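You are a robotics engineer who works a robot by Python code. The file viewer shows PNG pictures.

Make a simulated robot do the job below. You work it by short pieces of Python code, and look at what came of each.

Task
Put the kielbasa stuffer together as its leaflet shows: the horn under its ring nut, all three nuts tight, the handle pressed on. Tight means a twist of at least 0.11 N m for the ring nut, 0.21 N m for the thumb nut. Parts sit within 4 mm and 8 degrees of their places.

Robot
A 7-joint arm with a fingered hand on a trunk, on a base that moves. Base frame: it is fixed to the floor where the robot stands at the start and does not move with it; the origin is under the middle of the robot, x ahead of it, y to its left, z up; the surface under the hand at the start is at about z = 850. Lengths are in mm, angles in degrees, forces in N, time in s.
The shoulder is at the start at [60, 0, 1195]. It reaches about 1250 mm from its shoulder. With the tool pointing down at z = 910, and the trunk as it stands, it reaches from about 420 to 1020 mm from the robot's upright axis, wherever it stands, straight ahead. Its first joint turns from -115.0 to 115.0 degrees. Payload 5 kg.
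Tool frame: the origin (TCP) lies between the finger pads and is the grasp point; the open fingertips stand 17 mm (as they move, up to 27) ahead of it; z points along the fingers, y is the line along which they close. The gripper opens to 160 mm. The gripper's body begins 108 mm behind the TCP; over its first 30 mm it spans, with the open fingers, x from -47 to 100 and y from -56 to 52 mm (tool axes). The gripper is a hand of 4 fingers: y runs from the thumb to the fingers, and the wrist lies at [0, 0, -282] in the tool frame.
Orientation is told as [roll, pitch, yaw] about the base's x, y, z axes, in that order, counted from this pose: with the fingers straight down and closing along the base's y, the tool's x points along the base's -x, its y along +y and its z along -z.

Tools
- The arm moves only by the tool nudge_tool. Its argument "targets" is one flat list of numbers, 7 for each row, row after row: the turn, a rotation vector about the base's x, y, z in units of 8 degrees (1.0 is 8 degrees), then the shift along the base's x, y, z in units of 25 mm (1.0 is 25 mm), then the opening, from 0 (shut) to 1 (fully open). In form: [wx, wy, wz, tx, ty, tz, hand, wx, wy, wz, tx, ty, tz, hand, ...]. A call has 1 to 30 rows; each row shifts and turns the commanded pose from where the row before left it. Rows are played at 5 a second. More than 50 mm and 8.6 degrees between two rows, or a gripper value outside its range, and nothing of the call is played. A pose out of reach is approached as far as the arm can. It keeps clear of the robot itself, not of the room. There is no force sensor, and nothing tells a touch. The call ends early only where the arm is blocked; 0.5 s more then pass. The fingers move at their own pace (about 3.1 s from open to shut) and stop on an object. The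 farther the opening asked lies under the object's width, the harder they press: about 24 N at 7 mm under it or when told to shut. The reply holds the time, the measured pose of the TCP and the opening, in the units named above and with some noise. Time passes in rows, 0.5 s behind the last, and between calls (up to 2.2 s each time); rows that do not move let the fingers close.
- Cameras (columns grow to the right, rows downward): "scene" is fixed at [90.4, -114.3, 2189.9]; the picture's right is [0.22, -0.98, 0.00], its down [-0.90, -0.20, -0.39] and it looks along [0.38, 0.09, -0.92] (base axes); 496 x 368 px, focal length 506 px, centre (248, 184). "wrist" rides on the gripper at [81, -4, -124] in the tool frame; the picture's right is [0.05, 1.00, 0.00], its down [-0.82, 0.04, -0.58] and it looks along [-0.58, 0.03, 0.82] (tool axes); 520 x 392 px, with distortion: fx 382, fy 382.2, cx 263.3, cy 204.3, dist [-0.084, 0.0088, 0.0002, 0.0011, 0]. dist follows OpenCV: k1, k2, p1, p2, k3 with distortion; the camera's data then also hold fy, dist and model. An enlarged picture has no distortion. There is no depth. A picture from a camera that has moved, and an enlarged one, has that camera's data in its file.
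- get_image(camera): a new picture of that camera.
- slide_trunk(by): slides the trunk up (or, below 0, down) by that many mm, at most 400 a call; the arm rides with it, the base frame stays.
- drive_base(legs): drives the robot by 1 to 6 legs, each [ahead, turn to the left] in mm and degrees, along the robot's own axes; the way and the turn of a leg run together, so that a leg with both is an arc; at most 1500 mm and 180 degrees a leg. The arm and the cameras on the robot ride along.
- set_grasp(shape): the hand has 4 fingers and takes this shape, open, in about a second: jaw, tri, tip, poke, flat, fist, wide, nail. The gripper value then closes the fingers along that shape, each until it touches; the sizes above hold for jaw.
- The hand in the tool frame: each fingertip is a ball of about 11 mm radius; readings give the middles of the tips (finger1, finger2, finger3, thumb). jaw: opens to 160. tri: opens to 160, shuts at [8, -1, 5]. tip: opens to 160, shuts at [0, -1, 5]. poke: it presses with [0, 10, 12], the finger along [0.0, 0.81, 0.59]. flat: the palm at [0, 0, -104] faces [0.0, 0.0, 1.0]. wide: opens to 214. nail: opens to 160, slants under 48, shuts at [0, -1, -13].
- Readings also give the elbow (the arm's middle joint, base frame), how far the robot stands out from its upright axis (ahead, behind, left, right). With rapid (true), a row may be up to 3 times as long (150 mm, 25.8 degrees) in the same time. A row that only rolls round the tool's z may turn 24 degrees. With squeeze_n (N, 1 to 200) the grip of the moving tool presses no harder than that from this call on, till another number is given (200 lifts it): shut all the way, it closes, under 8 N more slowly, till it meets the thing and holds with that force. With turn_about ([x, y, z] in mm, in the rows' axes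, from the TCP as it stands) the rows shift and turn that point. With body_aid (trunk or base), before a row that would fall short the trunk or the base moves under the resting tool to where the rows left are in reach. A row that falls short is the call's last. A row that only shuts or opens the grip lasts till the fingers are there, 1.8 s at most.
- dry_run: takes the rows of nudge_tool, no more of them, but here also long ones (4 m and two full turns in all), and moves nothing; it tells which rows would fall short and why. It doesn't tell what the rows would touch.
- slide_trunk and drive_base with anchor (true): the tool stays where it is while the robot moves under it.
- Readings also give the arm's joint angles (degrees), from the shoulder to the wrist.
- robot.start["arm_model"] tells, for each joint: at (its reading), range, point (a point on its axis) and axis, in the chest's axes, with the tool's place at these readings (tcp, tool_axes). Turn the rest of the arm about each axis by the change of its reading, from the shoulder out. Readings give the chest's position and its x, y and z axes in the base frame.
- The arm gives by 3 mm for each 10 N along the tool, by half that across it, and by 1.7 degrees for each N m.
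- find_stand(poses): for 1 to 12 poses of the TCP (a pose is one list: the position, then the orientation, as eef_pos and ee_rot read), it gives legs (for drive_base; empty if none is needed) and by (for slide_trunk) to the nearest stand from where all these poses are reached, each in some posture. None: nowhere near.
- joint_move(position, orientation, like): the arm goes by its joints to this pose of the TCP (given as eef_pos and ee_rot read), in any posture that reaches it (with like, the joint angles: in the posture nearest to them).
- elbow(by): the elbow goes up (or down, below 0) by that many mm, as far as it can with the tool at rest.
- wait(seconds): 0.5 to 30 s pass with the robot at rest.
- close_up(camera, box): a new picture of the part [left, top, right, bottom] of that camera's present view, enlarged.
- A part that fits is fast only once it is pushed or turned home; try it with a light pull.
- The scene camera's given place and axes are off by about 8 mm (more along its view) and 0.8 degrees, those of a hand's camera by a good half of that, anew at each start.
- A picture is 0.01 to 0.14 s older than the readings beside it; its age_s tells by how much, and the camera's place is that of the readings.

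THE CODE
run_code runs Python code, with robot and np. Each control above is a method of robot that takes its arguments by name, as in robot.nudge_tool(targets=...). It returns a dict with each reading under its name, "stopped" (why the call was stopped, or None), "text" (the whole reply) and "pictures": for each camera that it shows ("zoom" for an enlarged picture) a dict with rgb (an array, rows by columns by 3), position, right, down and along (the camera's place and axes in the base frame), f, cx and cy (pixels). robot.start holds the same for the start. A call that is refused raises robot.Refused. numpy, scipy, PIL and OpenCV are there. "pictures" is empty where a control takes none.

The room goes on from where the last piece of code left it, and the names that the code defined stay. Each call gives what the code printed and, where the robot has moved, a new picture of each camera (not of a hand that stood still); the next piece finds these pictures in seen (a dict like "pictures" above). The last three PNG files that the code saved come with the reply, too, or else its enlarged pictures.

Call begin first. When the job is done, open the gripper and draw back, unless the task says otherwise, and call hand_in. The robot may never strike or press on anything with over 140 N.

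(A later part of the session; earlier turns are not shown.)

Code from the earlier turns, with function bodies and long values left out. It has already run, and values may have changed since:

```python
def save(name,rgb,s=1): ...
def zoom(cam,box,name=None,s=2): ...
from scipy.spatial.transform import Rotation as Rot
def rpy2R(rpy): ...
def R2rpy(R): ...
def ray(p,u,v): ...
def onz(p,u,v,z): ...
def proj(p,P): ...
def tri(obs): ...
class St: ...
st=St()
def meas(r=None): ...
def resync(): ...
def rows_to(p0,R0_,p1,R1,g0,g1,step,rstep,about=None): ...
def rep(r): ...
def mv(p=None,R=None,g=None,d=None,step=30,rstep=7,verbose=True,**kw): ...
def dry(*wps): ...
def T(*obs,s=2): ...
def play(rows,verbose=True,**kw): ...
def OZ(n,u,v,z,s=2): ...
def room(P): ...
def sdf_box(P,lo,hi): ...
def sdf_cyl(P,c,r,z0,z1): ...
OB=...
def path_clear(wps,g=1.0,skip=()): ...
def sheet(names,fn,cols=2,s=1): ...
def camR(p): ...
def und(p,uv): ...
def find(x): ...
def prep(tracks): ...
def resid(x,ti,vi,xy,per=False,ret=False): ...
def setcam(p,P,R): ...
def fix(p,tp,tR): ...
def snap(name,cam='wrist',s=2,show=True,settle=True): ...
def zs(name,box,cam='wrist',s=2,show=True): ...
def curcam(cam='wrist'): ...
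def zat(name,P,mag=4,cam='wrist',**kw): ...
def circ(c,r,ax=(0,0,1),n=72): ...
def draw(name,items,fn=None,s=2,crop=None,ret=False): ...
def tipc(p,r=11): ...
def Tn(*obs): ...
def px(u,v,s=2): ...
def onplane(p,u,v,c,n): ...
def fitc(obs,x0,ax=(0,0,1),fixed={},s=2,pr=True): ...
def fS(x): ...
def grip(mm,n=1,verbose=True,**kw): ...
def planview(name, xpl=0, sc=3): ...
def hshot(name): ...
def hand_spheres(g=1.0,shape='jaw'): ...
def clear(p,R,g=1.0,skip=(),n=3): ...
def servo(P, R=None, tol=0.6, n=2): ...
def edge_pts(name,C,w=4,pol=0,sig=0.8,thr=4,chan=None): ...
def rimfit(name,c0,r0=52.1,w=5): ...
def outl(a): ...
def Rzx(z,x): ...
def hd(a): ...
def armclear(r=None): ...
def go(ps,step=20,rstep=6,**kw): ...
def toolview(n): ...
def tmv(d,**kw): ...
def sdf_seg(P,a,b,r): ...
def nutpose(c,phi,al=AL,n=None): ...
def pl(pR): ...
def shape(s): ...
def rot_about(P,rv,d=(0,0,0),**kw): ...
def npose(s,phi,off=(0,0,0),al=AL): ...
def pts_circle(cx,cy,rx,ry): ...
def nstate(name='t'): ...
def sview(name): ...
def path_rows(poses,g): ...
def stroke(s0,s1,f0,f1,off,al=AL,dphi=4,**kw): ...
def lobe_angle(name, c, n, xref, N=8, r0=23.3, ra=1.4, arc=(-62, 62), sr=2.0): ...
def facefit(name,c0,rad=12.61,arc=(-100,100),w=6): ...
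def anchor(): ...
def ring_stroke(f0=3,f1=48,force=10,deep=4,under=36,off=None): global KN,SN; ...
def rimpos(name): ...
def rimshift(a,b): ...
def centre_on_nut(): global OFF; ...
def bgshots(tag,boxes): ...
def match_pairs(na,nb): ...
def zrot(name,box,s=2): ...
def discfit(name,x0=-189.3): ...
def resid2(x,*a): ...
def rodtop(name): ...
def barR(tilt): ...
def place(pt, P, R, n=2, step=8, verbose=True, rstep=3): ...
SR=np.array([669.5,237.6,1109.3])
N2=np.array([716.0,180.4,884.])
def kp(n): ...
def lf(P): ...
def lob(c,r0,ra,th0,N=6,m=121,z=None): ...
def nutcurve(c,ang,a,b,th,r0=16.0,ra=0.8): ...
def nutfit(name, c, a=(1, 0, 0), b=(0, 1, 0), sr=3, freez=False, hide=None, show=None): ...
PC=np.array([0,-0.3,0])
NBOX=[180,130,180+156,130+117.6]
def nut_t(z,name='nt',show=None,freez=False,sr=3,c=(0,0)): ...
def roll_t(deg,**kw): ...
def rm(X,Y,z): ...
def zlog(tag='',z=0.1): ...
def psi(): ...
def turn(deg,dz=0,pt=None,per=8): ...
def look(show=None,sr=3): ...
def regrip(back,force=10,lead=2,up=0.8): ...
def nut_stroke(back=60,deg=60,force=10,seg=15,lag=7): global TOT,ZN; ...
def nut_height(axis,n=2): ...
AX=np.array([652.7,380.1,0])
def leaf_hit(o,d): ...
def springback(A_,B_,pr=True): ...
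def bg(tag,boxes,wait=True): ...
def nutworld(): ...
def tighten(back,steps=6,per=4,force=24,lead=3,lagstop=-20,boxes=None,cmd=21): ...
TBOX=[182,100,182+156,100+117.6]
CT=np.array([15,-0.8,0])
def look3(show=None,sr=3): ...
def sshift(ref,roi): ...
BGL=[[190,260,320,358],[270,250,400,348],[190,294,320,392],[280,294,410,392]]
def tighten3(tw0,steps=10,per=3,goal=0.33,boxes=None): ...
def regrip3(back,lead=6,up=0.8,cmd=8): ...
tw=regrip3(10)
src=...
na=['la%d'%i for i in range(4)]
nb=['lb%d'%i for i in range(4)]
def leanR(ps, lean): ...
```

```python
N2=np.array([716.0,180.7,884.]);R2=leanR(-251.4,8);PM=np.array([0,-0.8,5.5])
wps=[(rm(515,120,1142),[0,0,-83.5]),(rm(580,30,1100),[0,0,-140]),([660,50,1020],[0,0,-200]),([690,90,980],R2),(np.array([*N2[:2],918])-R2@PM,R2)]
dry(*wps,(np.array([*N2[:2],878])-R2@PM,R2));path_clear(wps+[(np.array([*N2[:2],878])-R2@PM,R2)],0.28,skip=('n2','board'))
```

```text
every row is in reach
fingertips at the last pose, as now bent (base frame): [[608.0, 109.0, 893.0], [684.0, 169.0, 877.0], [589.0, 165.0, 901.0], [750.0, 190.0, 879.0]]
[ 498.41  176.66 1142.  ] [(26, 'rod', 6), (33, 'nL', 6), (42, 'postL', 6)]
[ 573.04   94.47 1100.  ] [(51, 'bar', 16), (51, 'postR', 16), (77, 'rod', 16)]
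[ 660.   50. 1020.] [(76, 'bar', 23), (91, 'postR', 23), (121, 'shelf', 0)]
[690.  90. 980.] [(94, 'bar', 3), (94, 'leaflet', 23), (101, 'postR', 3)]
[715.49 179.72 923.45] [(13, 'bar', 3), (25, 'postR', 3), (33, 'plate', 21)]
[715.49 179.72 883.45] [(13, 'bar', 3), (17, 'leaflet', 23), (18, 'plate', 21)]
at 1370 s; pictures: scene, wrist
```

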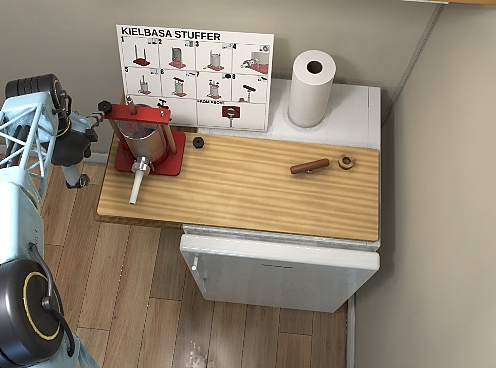

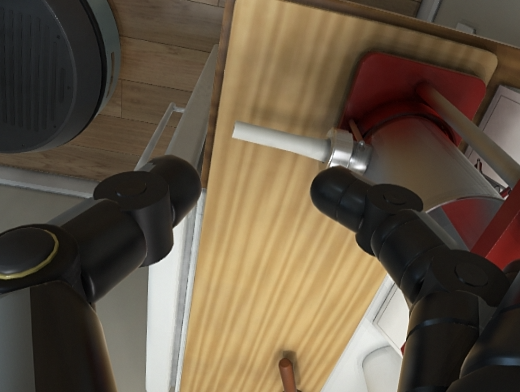

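```python
side=N2+hd(-71.4)*45
wps[-1]=(np.array([*side[:2],895])-R2@PM,R2)
path_clear(wps,0.28,skip=('n2','board'))
ok=go(wps,step=20,rstep=8)
snap('m0');zat('m0z',N2,4,show=False);print(nutfit('m0z',N2,show='m0z'))
zs('m0s',[110,60,110+165,60+122],'scene')
```

```text
[ 498.41  176.66 1142.  ] [(26, 'rod', 6), (33, 'nL', 6), (42, 'postL', 6)]
[ 573.04   94.47 1100.  ] [(51, 'bar', 16), (51, 'postR', 16), (77, 'rod', 16)]
[ 660.   50. 1020.] [(76, 'bar', 23), (91, 'postR', 23), (121, 'shelf', 0)]
[690.  90. 980.] [(94, 'bar', 3), (94, 'leaflet', 23), (101, 'postR', 3)]
[729.84 137.07 900.45] [(16, 'leaflet', 23), (62, 'bar', 3), (64, 'plate', 21)]
t=1372.5 pos [ 495.6  176.  1142.3] rot [  0.2   0.2 -83.4] open 44.8 | err [-2.81 -0.66  0.3 ] [ 0.22 -0.18  0.1 ] | stop None
    elbow [94.5, 107.0, 1642.1] [-31.4, 22.6, -19.0, 102.1, 8.9, 56.6, 1.9] [(171, 'shelf'), (269, 'rod'), (307, 'postR')]
t=1374.6 pos [ 573.2   94.2 1100.6] rot [  -0.1    0.  -140.1] open 44.8 | err [ 0.16 -0.27  0.6 ] [ 0.08  0.06 -0.1 ] | stop None
    elbow [165.5, 129.3, 1595.7] [-30.6, 33.1, -31.4, 94.9, 19.8, 57.6, 42.4] [(126, 'shelf'), (252, 'rod'), (264, 'postR')]
t=1376.8 pos [ 659.8   48.4 1019.3] rot [  0.1   0.  159.9] open 44.8 | err [-0.2 -1.6 -0.7] [-0.09  0.03 -0.1 ] | stop None
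    elbow [254.6, 166.3, 1492.0] [-29.0, 49.6, -41.3, 82.7, 35.1, 60.9, 90.3] [(141, 'shelf'), (209, 'postR'), (212, 'bar')]
t=1378.6 pos [689.9  87.5 981.8] rot [  0.2  -7.9 108.5] open 44.8 | err [-0.1 -2.5  1.8] [-0.16  0.16 -0.07] | stop None
    elbow [291.3, 183.1, 1433.0] [-28.4, 58.3, -45.3, 74.6, 48.7, 69.4, 137.5] [(158, 'shelf'), (179, 'postR'), (182, 'bar')]
t=1380.2 pos [730.7 134.8 898.8] rot [  0.1  -7.9 108.6] open 44.8 | err [ 0.86 -2.27 -1.65] [-0.13  0.06  0.01] | stop None
    elbow [325.3, 189.8, 1355.5] [-27.3, 67.5, -42.8, 64.4, 51.5, 68.2, 142.3] [(94, 'postR'), (96, 'bar'), (126, 'rod')]
(array([714.93, 180.23, 884.  ]), np.float64(-11.937307934805233), np.float64(1.0495358737132905))
at 1381 s; pictures: scene, wrist, m0.png, m0z.png, m0s.png
```

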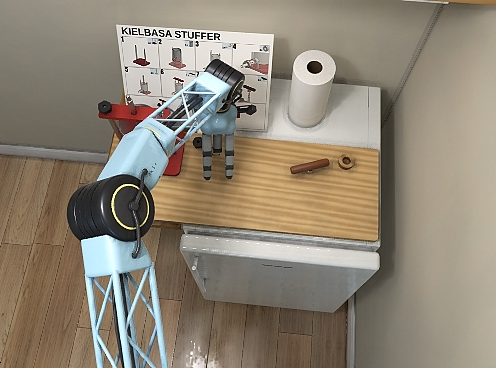

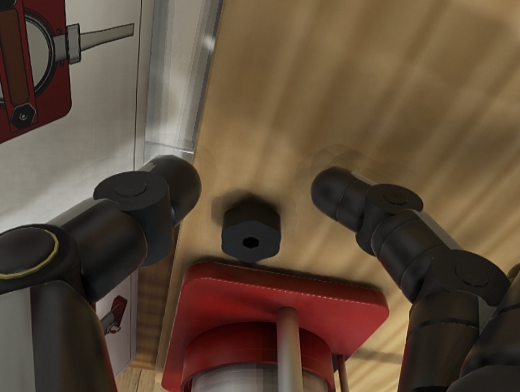

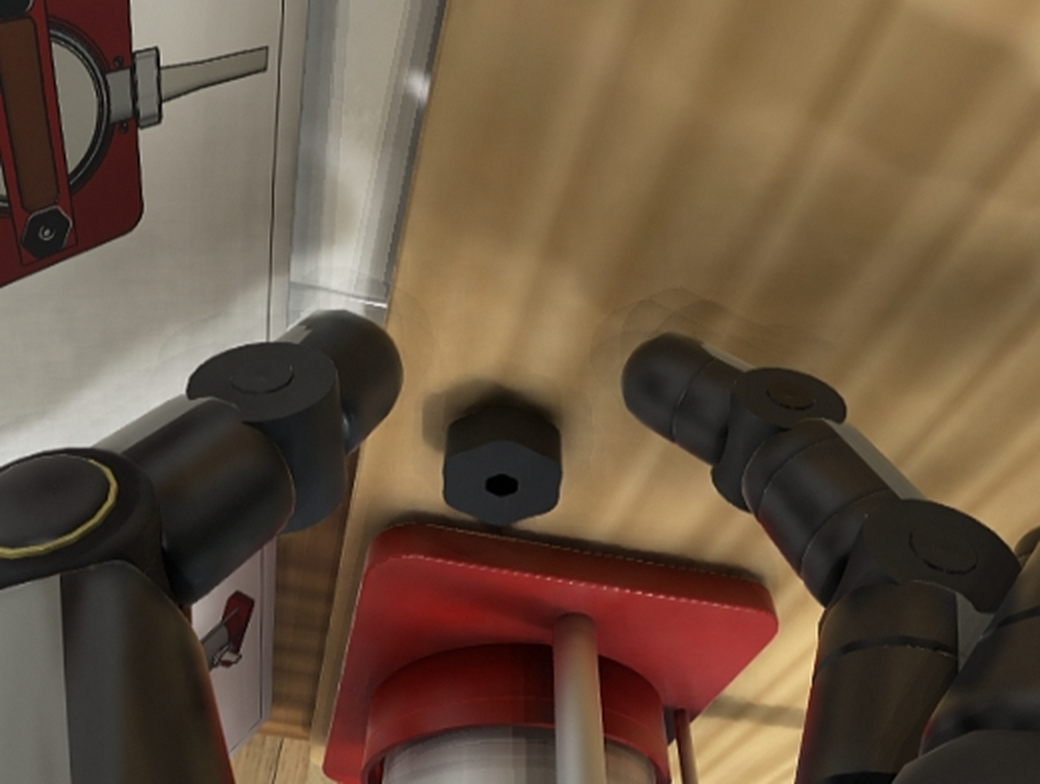

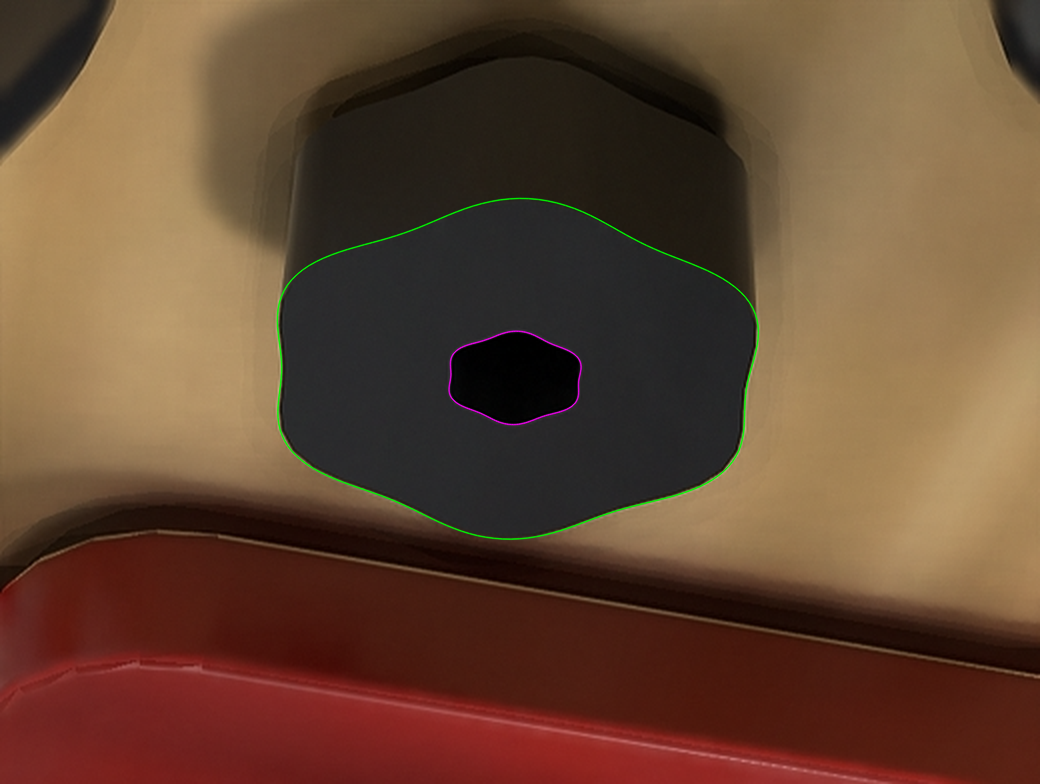

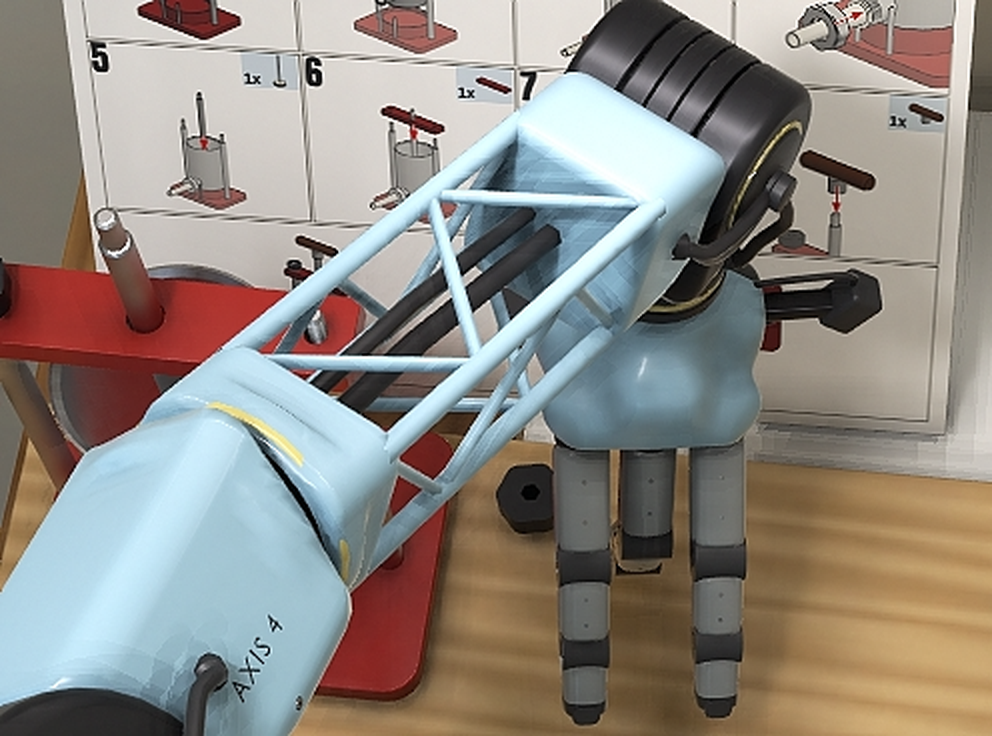

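```python
N2=np.array([715.1,180.2,884.]);R2=leanR(-251.9,8)
place(PM,[*(N2+hd(-71.4)*22)[:2],885],R2,n=1,step=8)
place(PM,[*N2[:2],882],R2,n=2,step=6);print(armclear())
place(PM,[*N2[:2],878.6],R2,n=2,step=3)
def nut_b(guess,show=None):
    st.last=robot.wait(seconds=0.5);zs('nt',NBOX,show=False);c,a,s=nutfit('nt',guess,show=show);tp,tR=meas();q=tR.T@(c-[0,0,6]-tp);print('nut',c,'%.1f'%a,'mid in tool',np.round(q,1));return c,a,q
c,a,q=nut_b(N2)
if abs(q[0])>0.6 or abs(q[1]+0.8)>0.7:
    d=st.R@np.array([q[0],q[1]+0.8,0]);d[2]=0;mv(d=d);c,a,q=nut_b(N2)
grip(23,6,squeeze_n=4);c,a,q=nut_b(N2,'m1z');snap('m1')
```

```text
pt at [721.2 158.6 887.8] cmd [721.5 160.8 886.4] [  0.1  -7.8 108.2] 44.8
pt at [714.5 180.  880.6] cmd [714.8 182.3 881.5] [  0.   -8.  108.3] 44.8
[(54, 'postR'), (57, 'bar'), (89, 'rod')]
pt at [715.3 180.4 878.6] cmd [715.3 182.  879.4] [  0.1  -8.  108.1] 45.7
nut [714.58 182.05 884.  ] -11.8 mid in tool [-1.7 -0.6  6.3]
t=1386.0 pos [713.3 179.5 885.6] rot [  0.   -7.9 108.2] open 44.3 | err [-0.75 -3.13  0.79] [-0.1  -0.03  0.1 ] | stop None
nut [715.89 181.69 884.  ] -12.0 mid in tool [-0.2 -2.7  7.6]
open 41.3 [[30.2, 106.6, -0.7], [0.1, 27.1, 5.2], [-30.6, 109.5, -3.2], [0.8, -35.1, 4.2]]
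nut [716.24 181.4  884.  ] -11.9 mid in tool [-0.6 -2.1  5.9]
at 1390 s; pictures: scene, wrist, m1z.png, m1.png
```

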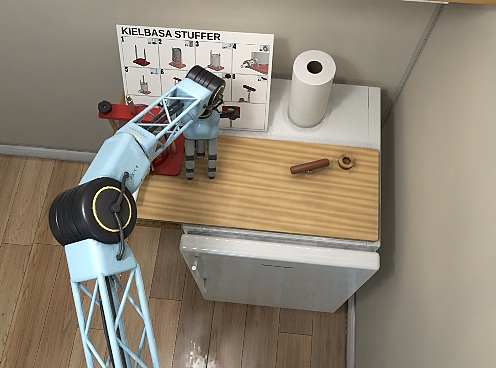

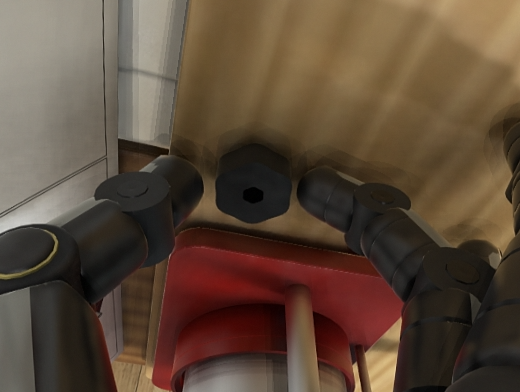

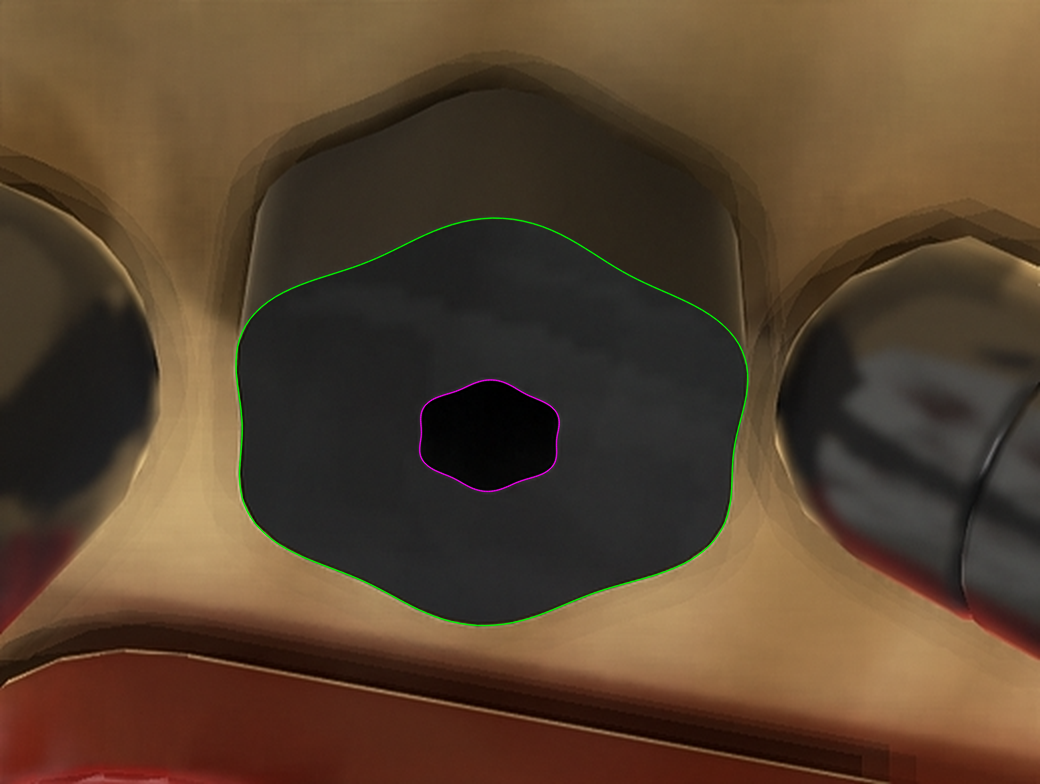

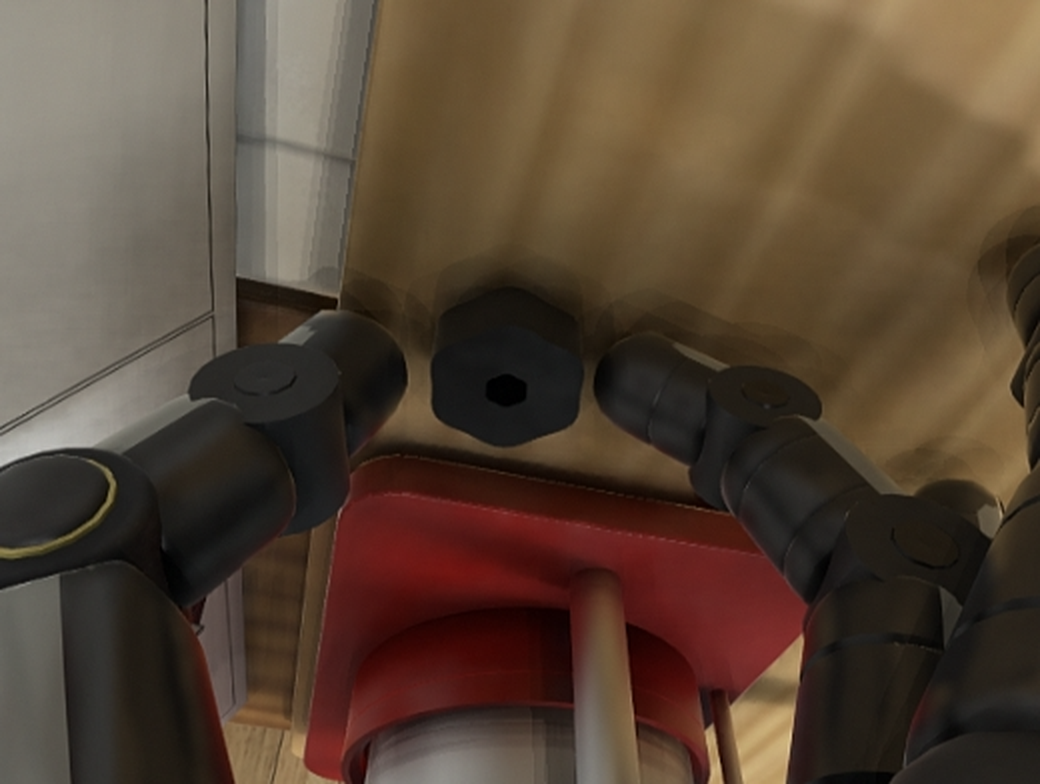

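```python
grip(46,3);anchor()
mv(d=[0,0,2.5]);c,a,q=nut_b(N2)
d=st.R@np.array([q[0]+0.1*(q[2]-5.5),q[1]+0.8,0]);d[2]=0;mv(d=d);c,a,q=nut_b(N2)
grip(23,7,squeeze_n=4);c,a,q=nut_b(N2,'m1z');print(meas()[0])
```

```text
open 46.8 [[29.7, 124.9, -14.4], [0.2, 33.9, 5.7], [-29.7, 121.8, -12.3], [-0.6, -36.0, 3.8]]
t=1394.4 pos [714.4 180.5 887.1] rot [  0.1  -8.1 108.1] open 46.5 | err [ 0.33 -0.42 -0.27] [ 0.04  0.07 -0.01] | stop None
nut [715.75 183.09 884.  ] -11.9 mid in tool [-0.7 -2.   9.4]
t=1395.5 pos [715.9 180.7 887. ] rot [  0.   -8.  108.2] open 45.8 | err [ 0.81 -0.85 -0.37] [-0.02 -0.06  0.08] | stop None
nut [715.35 182.78 884.  ] -11.9 mid in tool [-0.7  0.   9. ]
open 31.5 [[30.1, 106.0, -0.9], [0.1, 24.2, 6.9], [-29.7, 104.9, -0.7], [0.3, -27.8, 4.7]]
nut [715.82 183.   884.  ] -11.7 mid in tool [-0.8 -0.5  9. ]
[716.  180.9 886.8]
at 1399 s; pictures: scene, wrist, m1z.png
```

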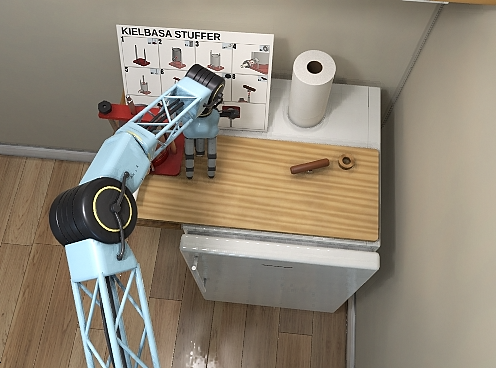

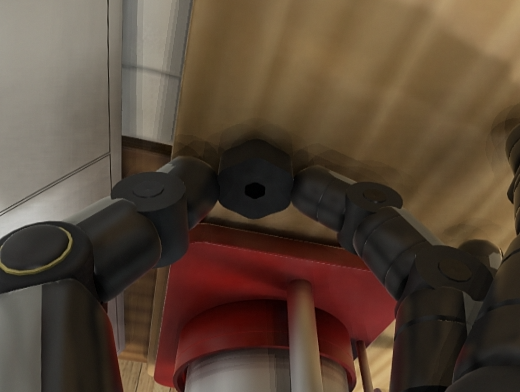

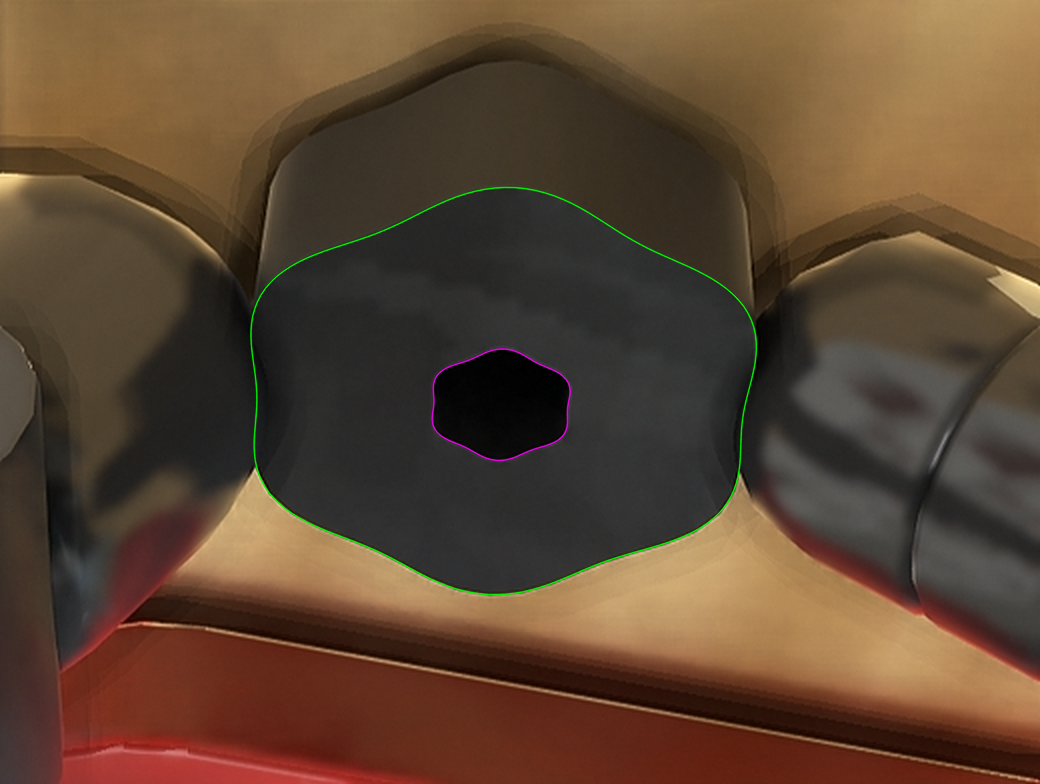

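```python
grip(23,2,squeeze_n=6)
zc=st.p[2]
mv(d=[0,0,4],step=2);c,a,q=nut_b(N2+[0,0,4])
mv(d=[-18,-78,0],step=10)
mv(d=[0,0,-4.3],step=1.5)
N3=N2+[-18,-78,0];c,a,q=nut_b(N3+[0,2,0])
grip(46,4);c,a,q=nut_b(c,'m2z');N3=c.copy()
anchor();mv(d=[0,0,25],step=10)
Rn=rpy2R([0,0,-180+a])
place(PC,[*N3[:2],905],Rn,n=2,step=10,rstep=8)
zs('m3',TBOX,show=False);print(nutfit('m3',N3,sr=4.5,show='m3'),nutfit('m3',N3,sr=4.5,freez=True))
```

```text
open 29.6 [[29.9, 95.8, 3.4], [0.3, 23.5, 5.4], [-29.9, 96.4, 4.0], [0.3, -27.8, 4.7]]
t=1400.6 pos [715.1 180.8 892.6] rot [  0.   -8.  108.2] open 29.7 | err [ 0.01 -0.75  1.23] [-0.02 -0.06  0.08] | stop None
nut [715.39 181.8  888.  ] -11.5 mid in tool [ 1.2 -1.1  8.7]
t=1403.3 pos [697.2 104.1 892.1] rot [  0.   -8.1 108.2] open 29.7 | err [0.11 0.55 0.73] [ 0.07 -0.02  0.08] | stop None
t=1404.0 pos [697.5 103.1 887.1] rot [  0.   -8.  108.2] open 29.7 | err [ 0.41 -0.45  0.03] [-0.02 -0.06  0.08] | stop None
nut [697.35 104.61 884.  ] -11.6 mid in tool [-0.3 -0.4  9.2]
open 45.7 [[30.2, 124.7, -14.8], [-0.1, 32.1, 6.3], [-29.6, 122.6, -12.1], [0.8, -34.9, 4.2]]
nut [697.24 104.51 884.  ] -11.7 mid in tool [ 1.  -0.5  7.9]
t=1408.0 pos [697.5 103.8 911.3] rot [ -0.1  -8.  108.1] open 45.5 | err [ 0.72  0.1  -0.06] [ 0.01 -0.12 -0.07] | stop None
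pt at [697.2 105.2 905.5] cmd [696.7 103.9 904.7] [  0.   -0.3 168.2] 45.5
(array([696.51, 104.92, 884.  ]), np.float64(-11.703891671696258), np.float64(0.725024690353335)) (array([696.72, 104.88, 884.37]), np.float64(-11.598160314988267), np.float64(0.731068825864165))
at 1411 s; pictures: scene, wrist, m2z.png, m3.png
```

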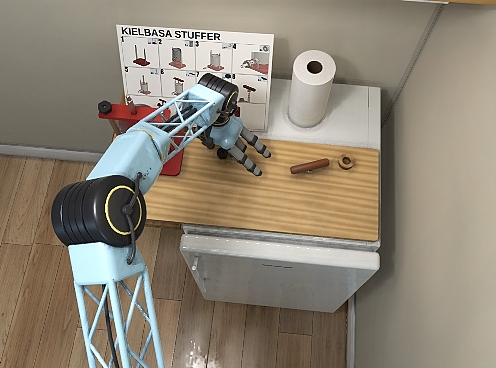

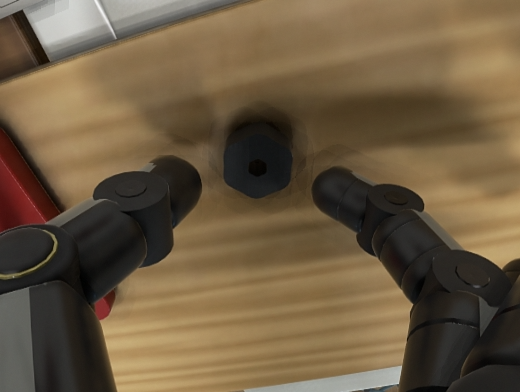

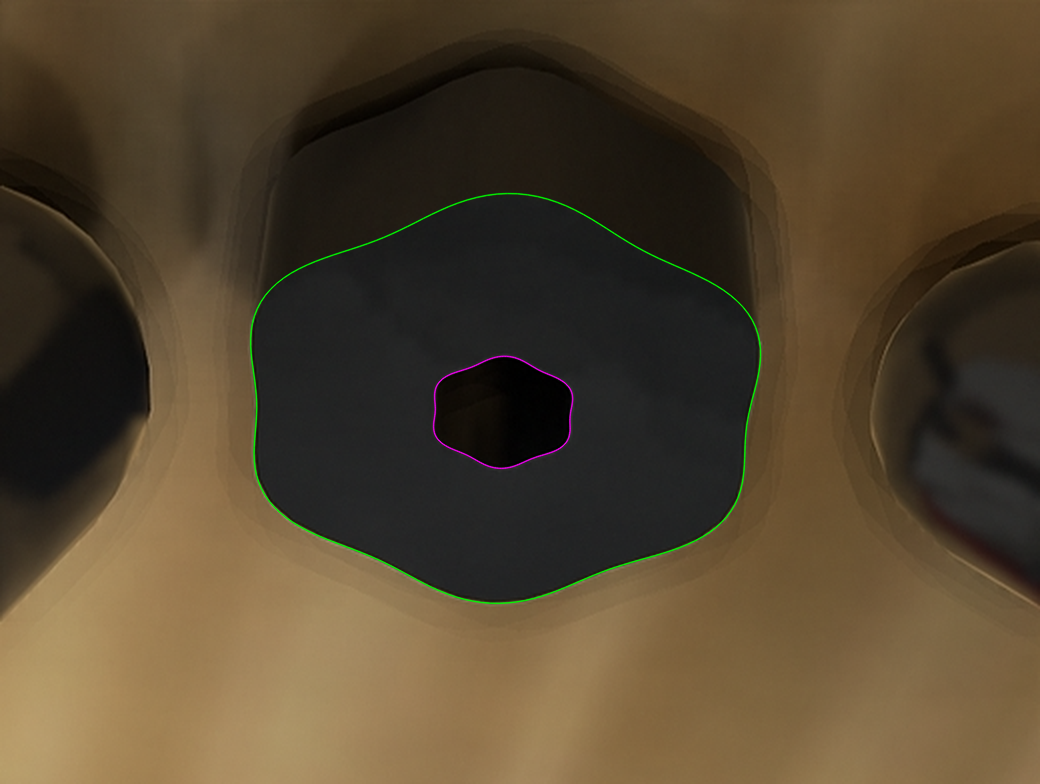

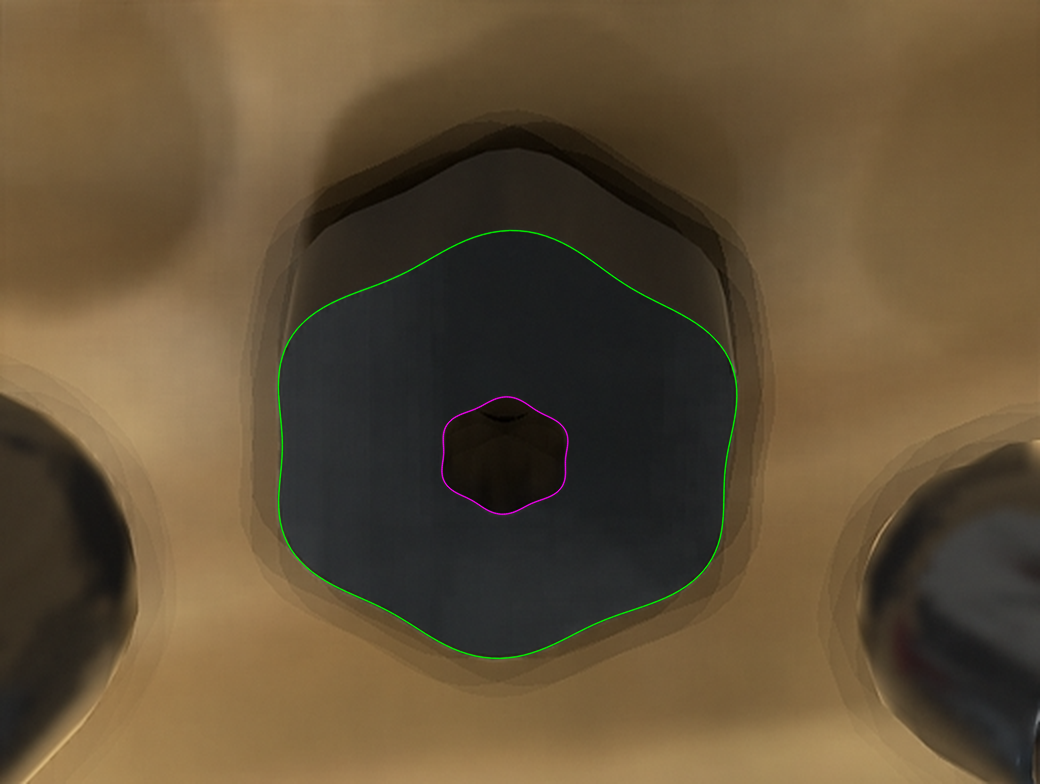

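```python
N3=np.array([696.6,104.9,884.2]);ZN=884.2
place(np.array([0,-0.8,0]),[*N3[:2],885.3],Rn,n=2,step=5)
for it in range(3):
    st.last=robot.wait(seconds=0.5);c,a,s=look();print(c,a)
    if abs(c[0])<0.4 and abs(c[1]+0.8)<0.6 and abs(c[2]-0.9)<0.8: break
    tmv(np.array([c[0],c[1]+0.8,c[2]-0.9])*0.9,verbose=False)
grip(23,6,squeeze_n=4);print(look());grip(23,3,squeeze_n=9);print(look())
mv(d=[0,0,16],step=4);mv(d=[0,0,40],step=10)
st.last=robot.wait(seconds=0.5);print(nut_t(0.9,show='m4',freez=True),nut_t(0.9),st.last['opening'])
```

```text
pt at [696.3 105.2 884.7] cmd [696.3 105.2 884.7] [  0.   -0.3 168.2] 45.5
[0.88 0.34 0.69] -0.05162611083486368
[-0.39 -1.17  1.67] 0.008402372003260439
open 29.6 [[29.7, 107.0, -1.3], [0.1, 23.1, 6.1], [-30.8, 111.2, -3.5], [-0.7, -27.6, 2.9]]
(array([-0.59, -0.65,  1.6 ]), np.float64(0.422554208867723), np.float64(0.7439968258107503))
open 27.3 [[30.0, 101.6, 1.5], [0.1, 23.1, 6.1], [-30.6, 98.3, 3.3], [0.2, -26.3, 3.9]]
(array([-0.63, -0.54,  1.6 ]), np.float64(1.3181543205689117), np.float64(0.7158669550502565))
t=1419.1 pos [696.9 102.4 902.2] rot [  0.   -0.2 168.2] open 27.2 | err [ 0.2  -0.88  1.31] [ 0.04  0.2  -0.14] | stop None
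t=1420.3 pos [696.6 103.8 940.9] rot [  0.   -0.2 168.1] open 27.2 | err [-0.1   0.52  0.01] [ 0.04  0.2  -0.24] | stop None
(array([-0.09, -0.55,  0.88]), np.float64(1.5076596677609118), np.float64(0.9732028206473183)) (array([-0.11, -0.55,  0.9 ]), np.float64(1.5272038850864291), np.float64(0.9726112281911304)) 27.2
at 1421 s; pictures: scene, wrist, m4.png
```

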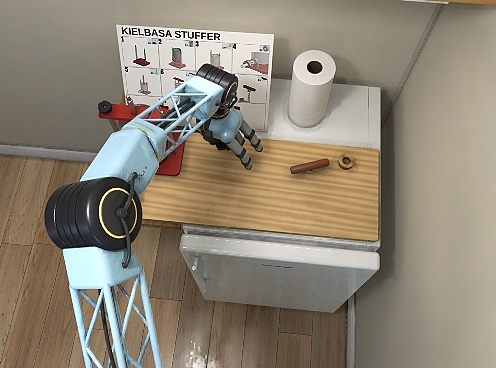

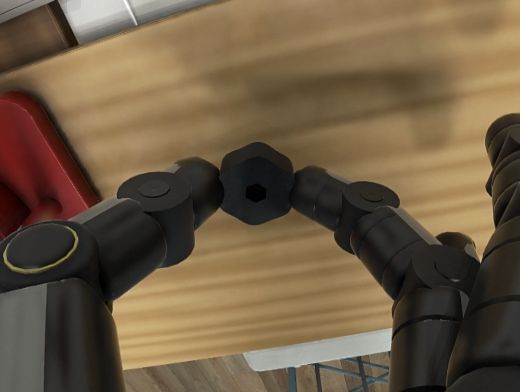

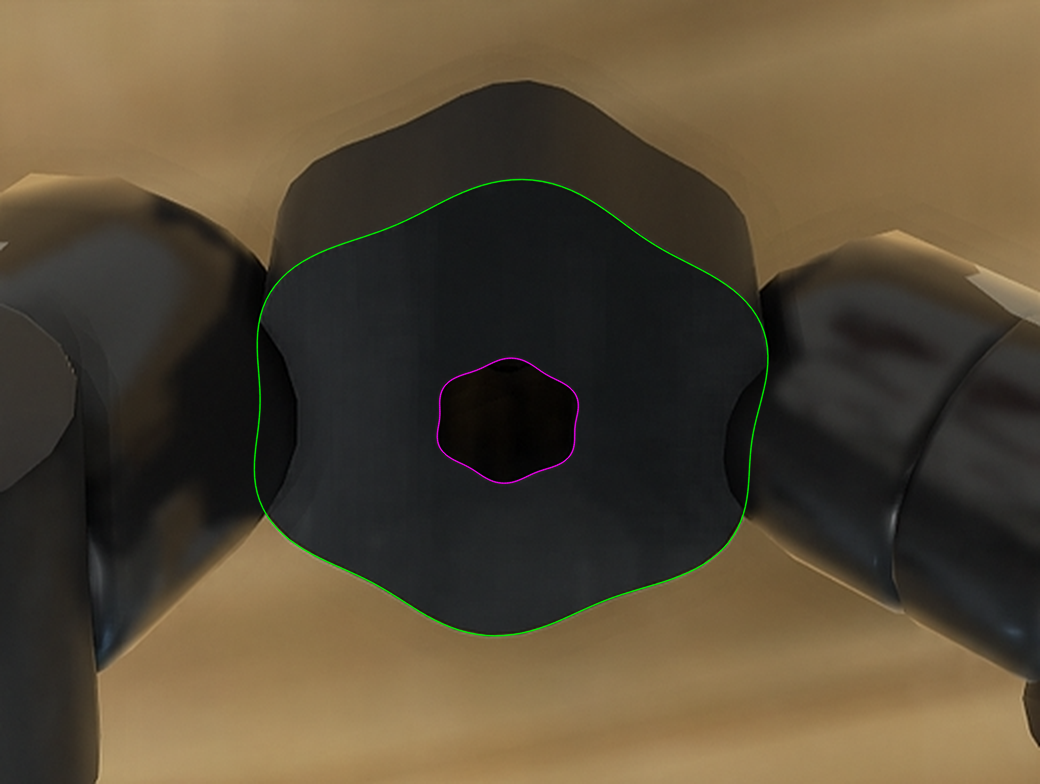

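```python
NT=np.array([-0.1,-0.55,0.9]);NB=NT+[0,0,18.5];OB.pop('n2')
Rs=rpy2R([0,0,-70]);tgt=SR+[0,0,6]+Rs@np.array([-22,0,0]);p1=tgt-Rs@NB
wps=[([660,70,1020],[0,0,-186]),([650,90,1090],[0,0,-130]),([650,140,1135],[0,0,-75]),(p1,Rs)]
dry(*wps);path_clear(wps,0.19)
ok=go(wps,step=18,rstep=7)
place(NB,tgt,Rs,n=2);print(armclear())
snap('r2',show=False);draw('r2',[circ(SR,4)])
zs('r2z',[190,85,190+156,85+117.6],show=False);draw('r2z',[circ(SR,4),circ(SR,3),circ([*SR[:2],1095.3],5)])
print(nut_t(0.9,freez=True),nut_t(0.9))
```

```text
every row is in reach
fingertips at the last pose, as now bent (base frame): [[761.0, 279.0, 1132.0], [700.0, 225.0, 1129.0], [777.0, 221.0, 1131.0], [654.0, 208.0, 1131.0]]
[ 660.   70. 1020.] [(58, 'board', 11), (59, 'postR', 23), (60, 'bar', 3)]
[ 650.   90. 1090.] [(66, 'bar', 23), (79, 'postR', 23), (79, 'shelf', 0)]
[ 650.  140. 1135.] [(39, 'shelf', 0), (71, 'bar', 11), (75, 'postR', 11)]
[ 677.51  217.21 1134.7 ] [(20, 'shelf', 0), (22, 'postR', 11), (23, 'bar', 11)]
t=1422.5 pos [ 662.1   71.  1019.8] rot [ -0.2  -0.4 173.7] open 27.2 | err [ 2.1  1.  -0.2] [ 0.24  0.38 -0.3 ] | stop None
    elbow [259.2, 166.2, 1495.3] [-29.0, 49.3, -39.0, 81.7, 33.3, 61.0, 79.3] [(137, 'shelf'), (195, 'postR'), (200, 'bar')]
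t=1424.6 pos [ 650.6   90.2 1091.6] rot [  -0.2    0.  -129.8] open 27.2 | err [0.6 0.2 1.6] [0.13 0.15 0.2 ] | stop None
    elbow [226.3, 129.9, 1546.9] [-25.0, 41.3, -28.8, 81.1, 21.2, 63.0, 32.3] [(79, 'shelf'), (237, 'rod'), (244, 'postR')]
t=1426.7 pos [ 650.4  140.5 1135.6] rot [  0.   -0.1 -75.2] open 27.2 | err [0.4 0.5 0.6] [-0.1  -0.03 -0.2 ] | stop None
    elbow [212.8, 112.0, 1564.1] [-21.5, 38.0, -17.3, 77.4, 11.4, 66.2, -12.0] [(42, 'shelf'), (237, 'rod'), (266, 'postR')]
t=1428.1 pos [ 677.3  217.5 1136. ] rot [  0.    0.1 -70. ] open 27.1 | err [-0.21  0.29  1.3 ] [ 0.09  0.03 -0.  ] | stop None
    elbow [236.3, 139.9, 1533.8] [-23.8, 43.2, -14.8, 67.5, 10.8, 70.6, -10.9] [(21, 'shelf'), (205, 'rod'), (253, 'postR')]
pt at [ 676.5  216.9 1115.5] cmd [ 676.4  216.3 1114.3] [  0.1   0.2 -70. ] 27.0
[(23, 'shelf'), (204, 'rod'), (252, 'postR')]
(array([-0.24,  0.27,  1.21]), np.float64(0.7689554447037743), np.float64(1.0537580397795574)) (array([-0.04,  0.26,  0.9 ]), np.float64(0.9205729997725349), np.float64(1.0480510101888234))
at 1430 s; pictures: scene, wrist, r2.png, r2z.png
```

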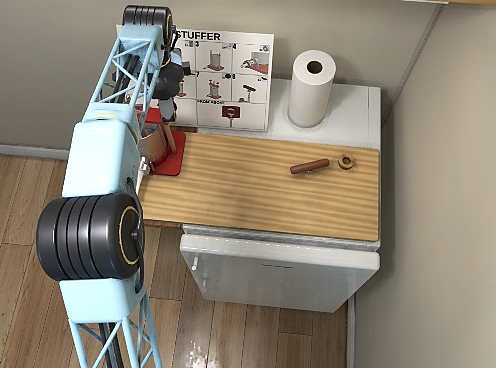

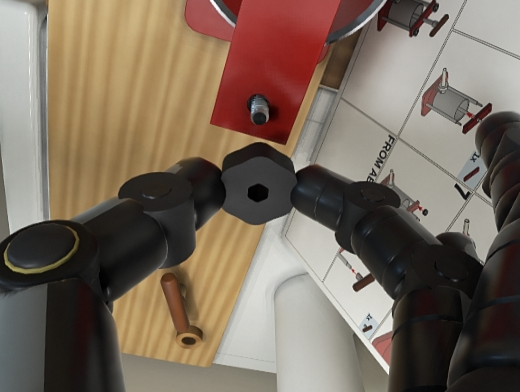

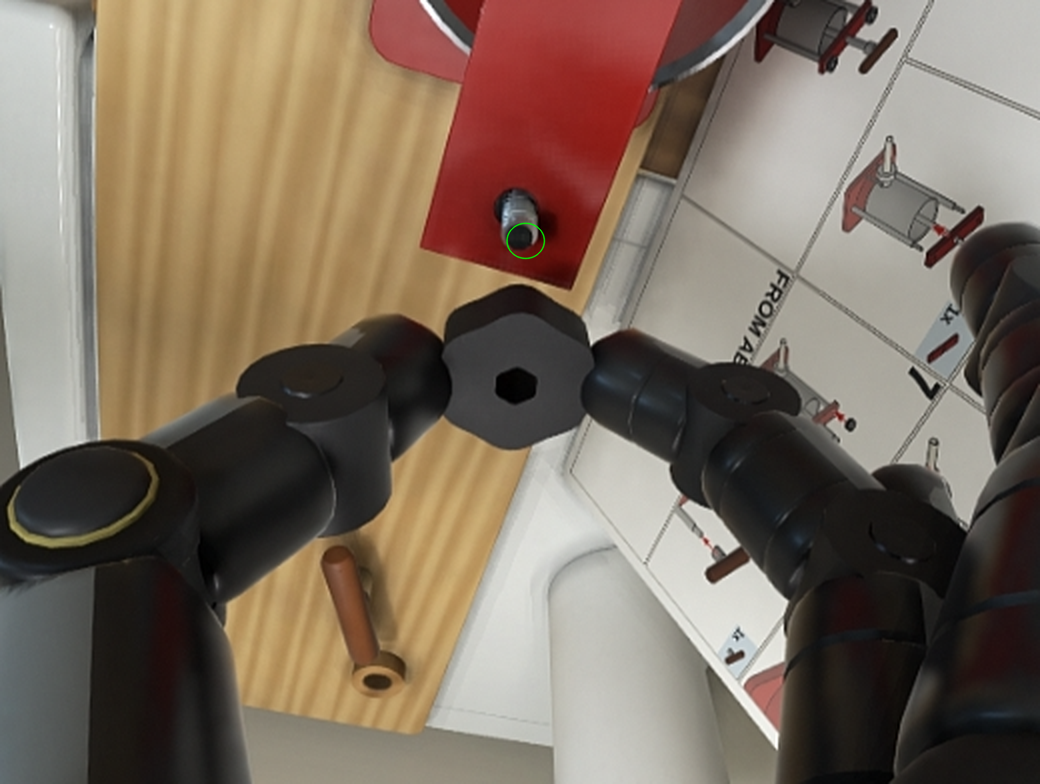

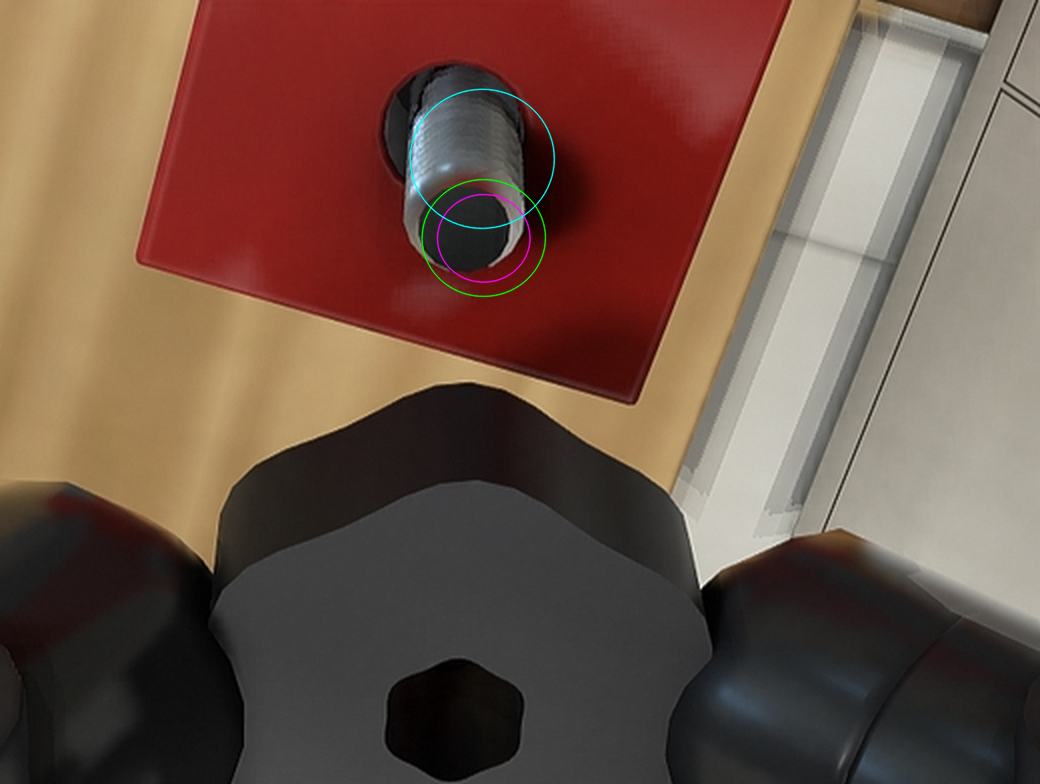

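```python
tp,tR=meas();tv=toolview('r2z');NT=np.array([-0.1,0.26,1.0]);NB=NT+[0,0,18.5]
q=OZ(tv,465,229,tp[2]-1109.0);SRm=tp+tR@q;print(q,SRm,OZ('r2z',465,229,1109.0))
Rs=rpy2R([0,0,-58])
place(NB,SRm+[0,0,5],rpy2R([0,0,-70]),n=1,step=6)
place(NB,SRm+[0,0,3],Rs,n=3,rstep=6)
c0,a0=zlog(z=1.0)
for dz in (-2,-2,-2,-2,-1.5,-1,-1,-1,-1,-1):
    mv(d=[0,0,dz],step=1,verbose=False);c,a=zlog(z=1.0)
    if abs(c[0]-c0[0])>0.5 or st.p[2]<1117.5: break
nut_t(1.0,show='r3z');snap('r3')
```

```text
[21.82 -0.26 25.9 ] [ 669.31  237.62 1109.08] [ 668.21  237.6  1109.  ]
pt at [ 669.9  237.6 1113.8] cmd [ 669.2  237.2 1113.1] [  0.1   0.2 -70. ] 27.0
pt at [ 669.   236.9 1112. ] cmd [ 668.9  238.5 1111.3] [  0.1   0.1 -58.4] 26.9
 cmd z 1130.8 meas [ 668.7  236.8 1131.5] cam-z 1131.2 in hand [-0.05  0.02] 1.0 26.9
 cmd z 1128.8 meas [ 669.5  238.5 1128.8] cam-z 1128.4 in hand [-0.04  0.01] 1.1 26.9
 cmd z 1126.8 meas [ 669.   238.5 1127.8] cam-z 1127.5 in hand [-0.04  0.01] 1.1 26.9
 cmd z 1124.8 meas [ 668.7  236.7 1124.2] cam-z 1124.4 in hand [-0.08  0.08] 1.3 26.9
 cmd z 1122.8 meas [ 669.7  237.  1125.1] cam-z 1123.4 in hand [-0.04  0.01] 1.2 26.9
 cmd z 1121.3 meas [ 669.8  238.2 1121.2] cam-z 1121.2 in hand [-0.04  0.01] 1.2 26.9
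 cmd z 1120.3 meas [ 670.1  236.7 1119.3] cam-z 1119.0 in hand [ 0.34 -0.38] 1.8 26.3
 cmd z 1119.3 meas [ 670.1  236.8 1119.1] cam-z 1118.9 in hand [ 0.15 -0.47] 1.8 26.2
 cmd z 1118.3 meas [ 670.2  236.6 1118.8] cam-z 1118.5 in hand [ 0.06 -0.39] 1.7 26.2
 cmd z 1117.3 meas [ 670.4  238.6 1119.4] cam-z 1119.0 in hand [-0.22 -0.42] 1.8 26.3
at 1445 s; pictures: scene, wrist, r3z.png, r3.png
```

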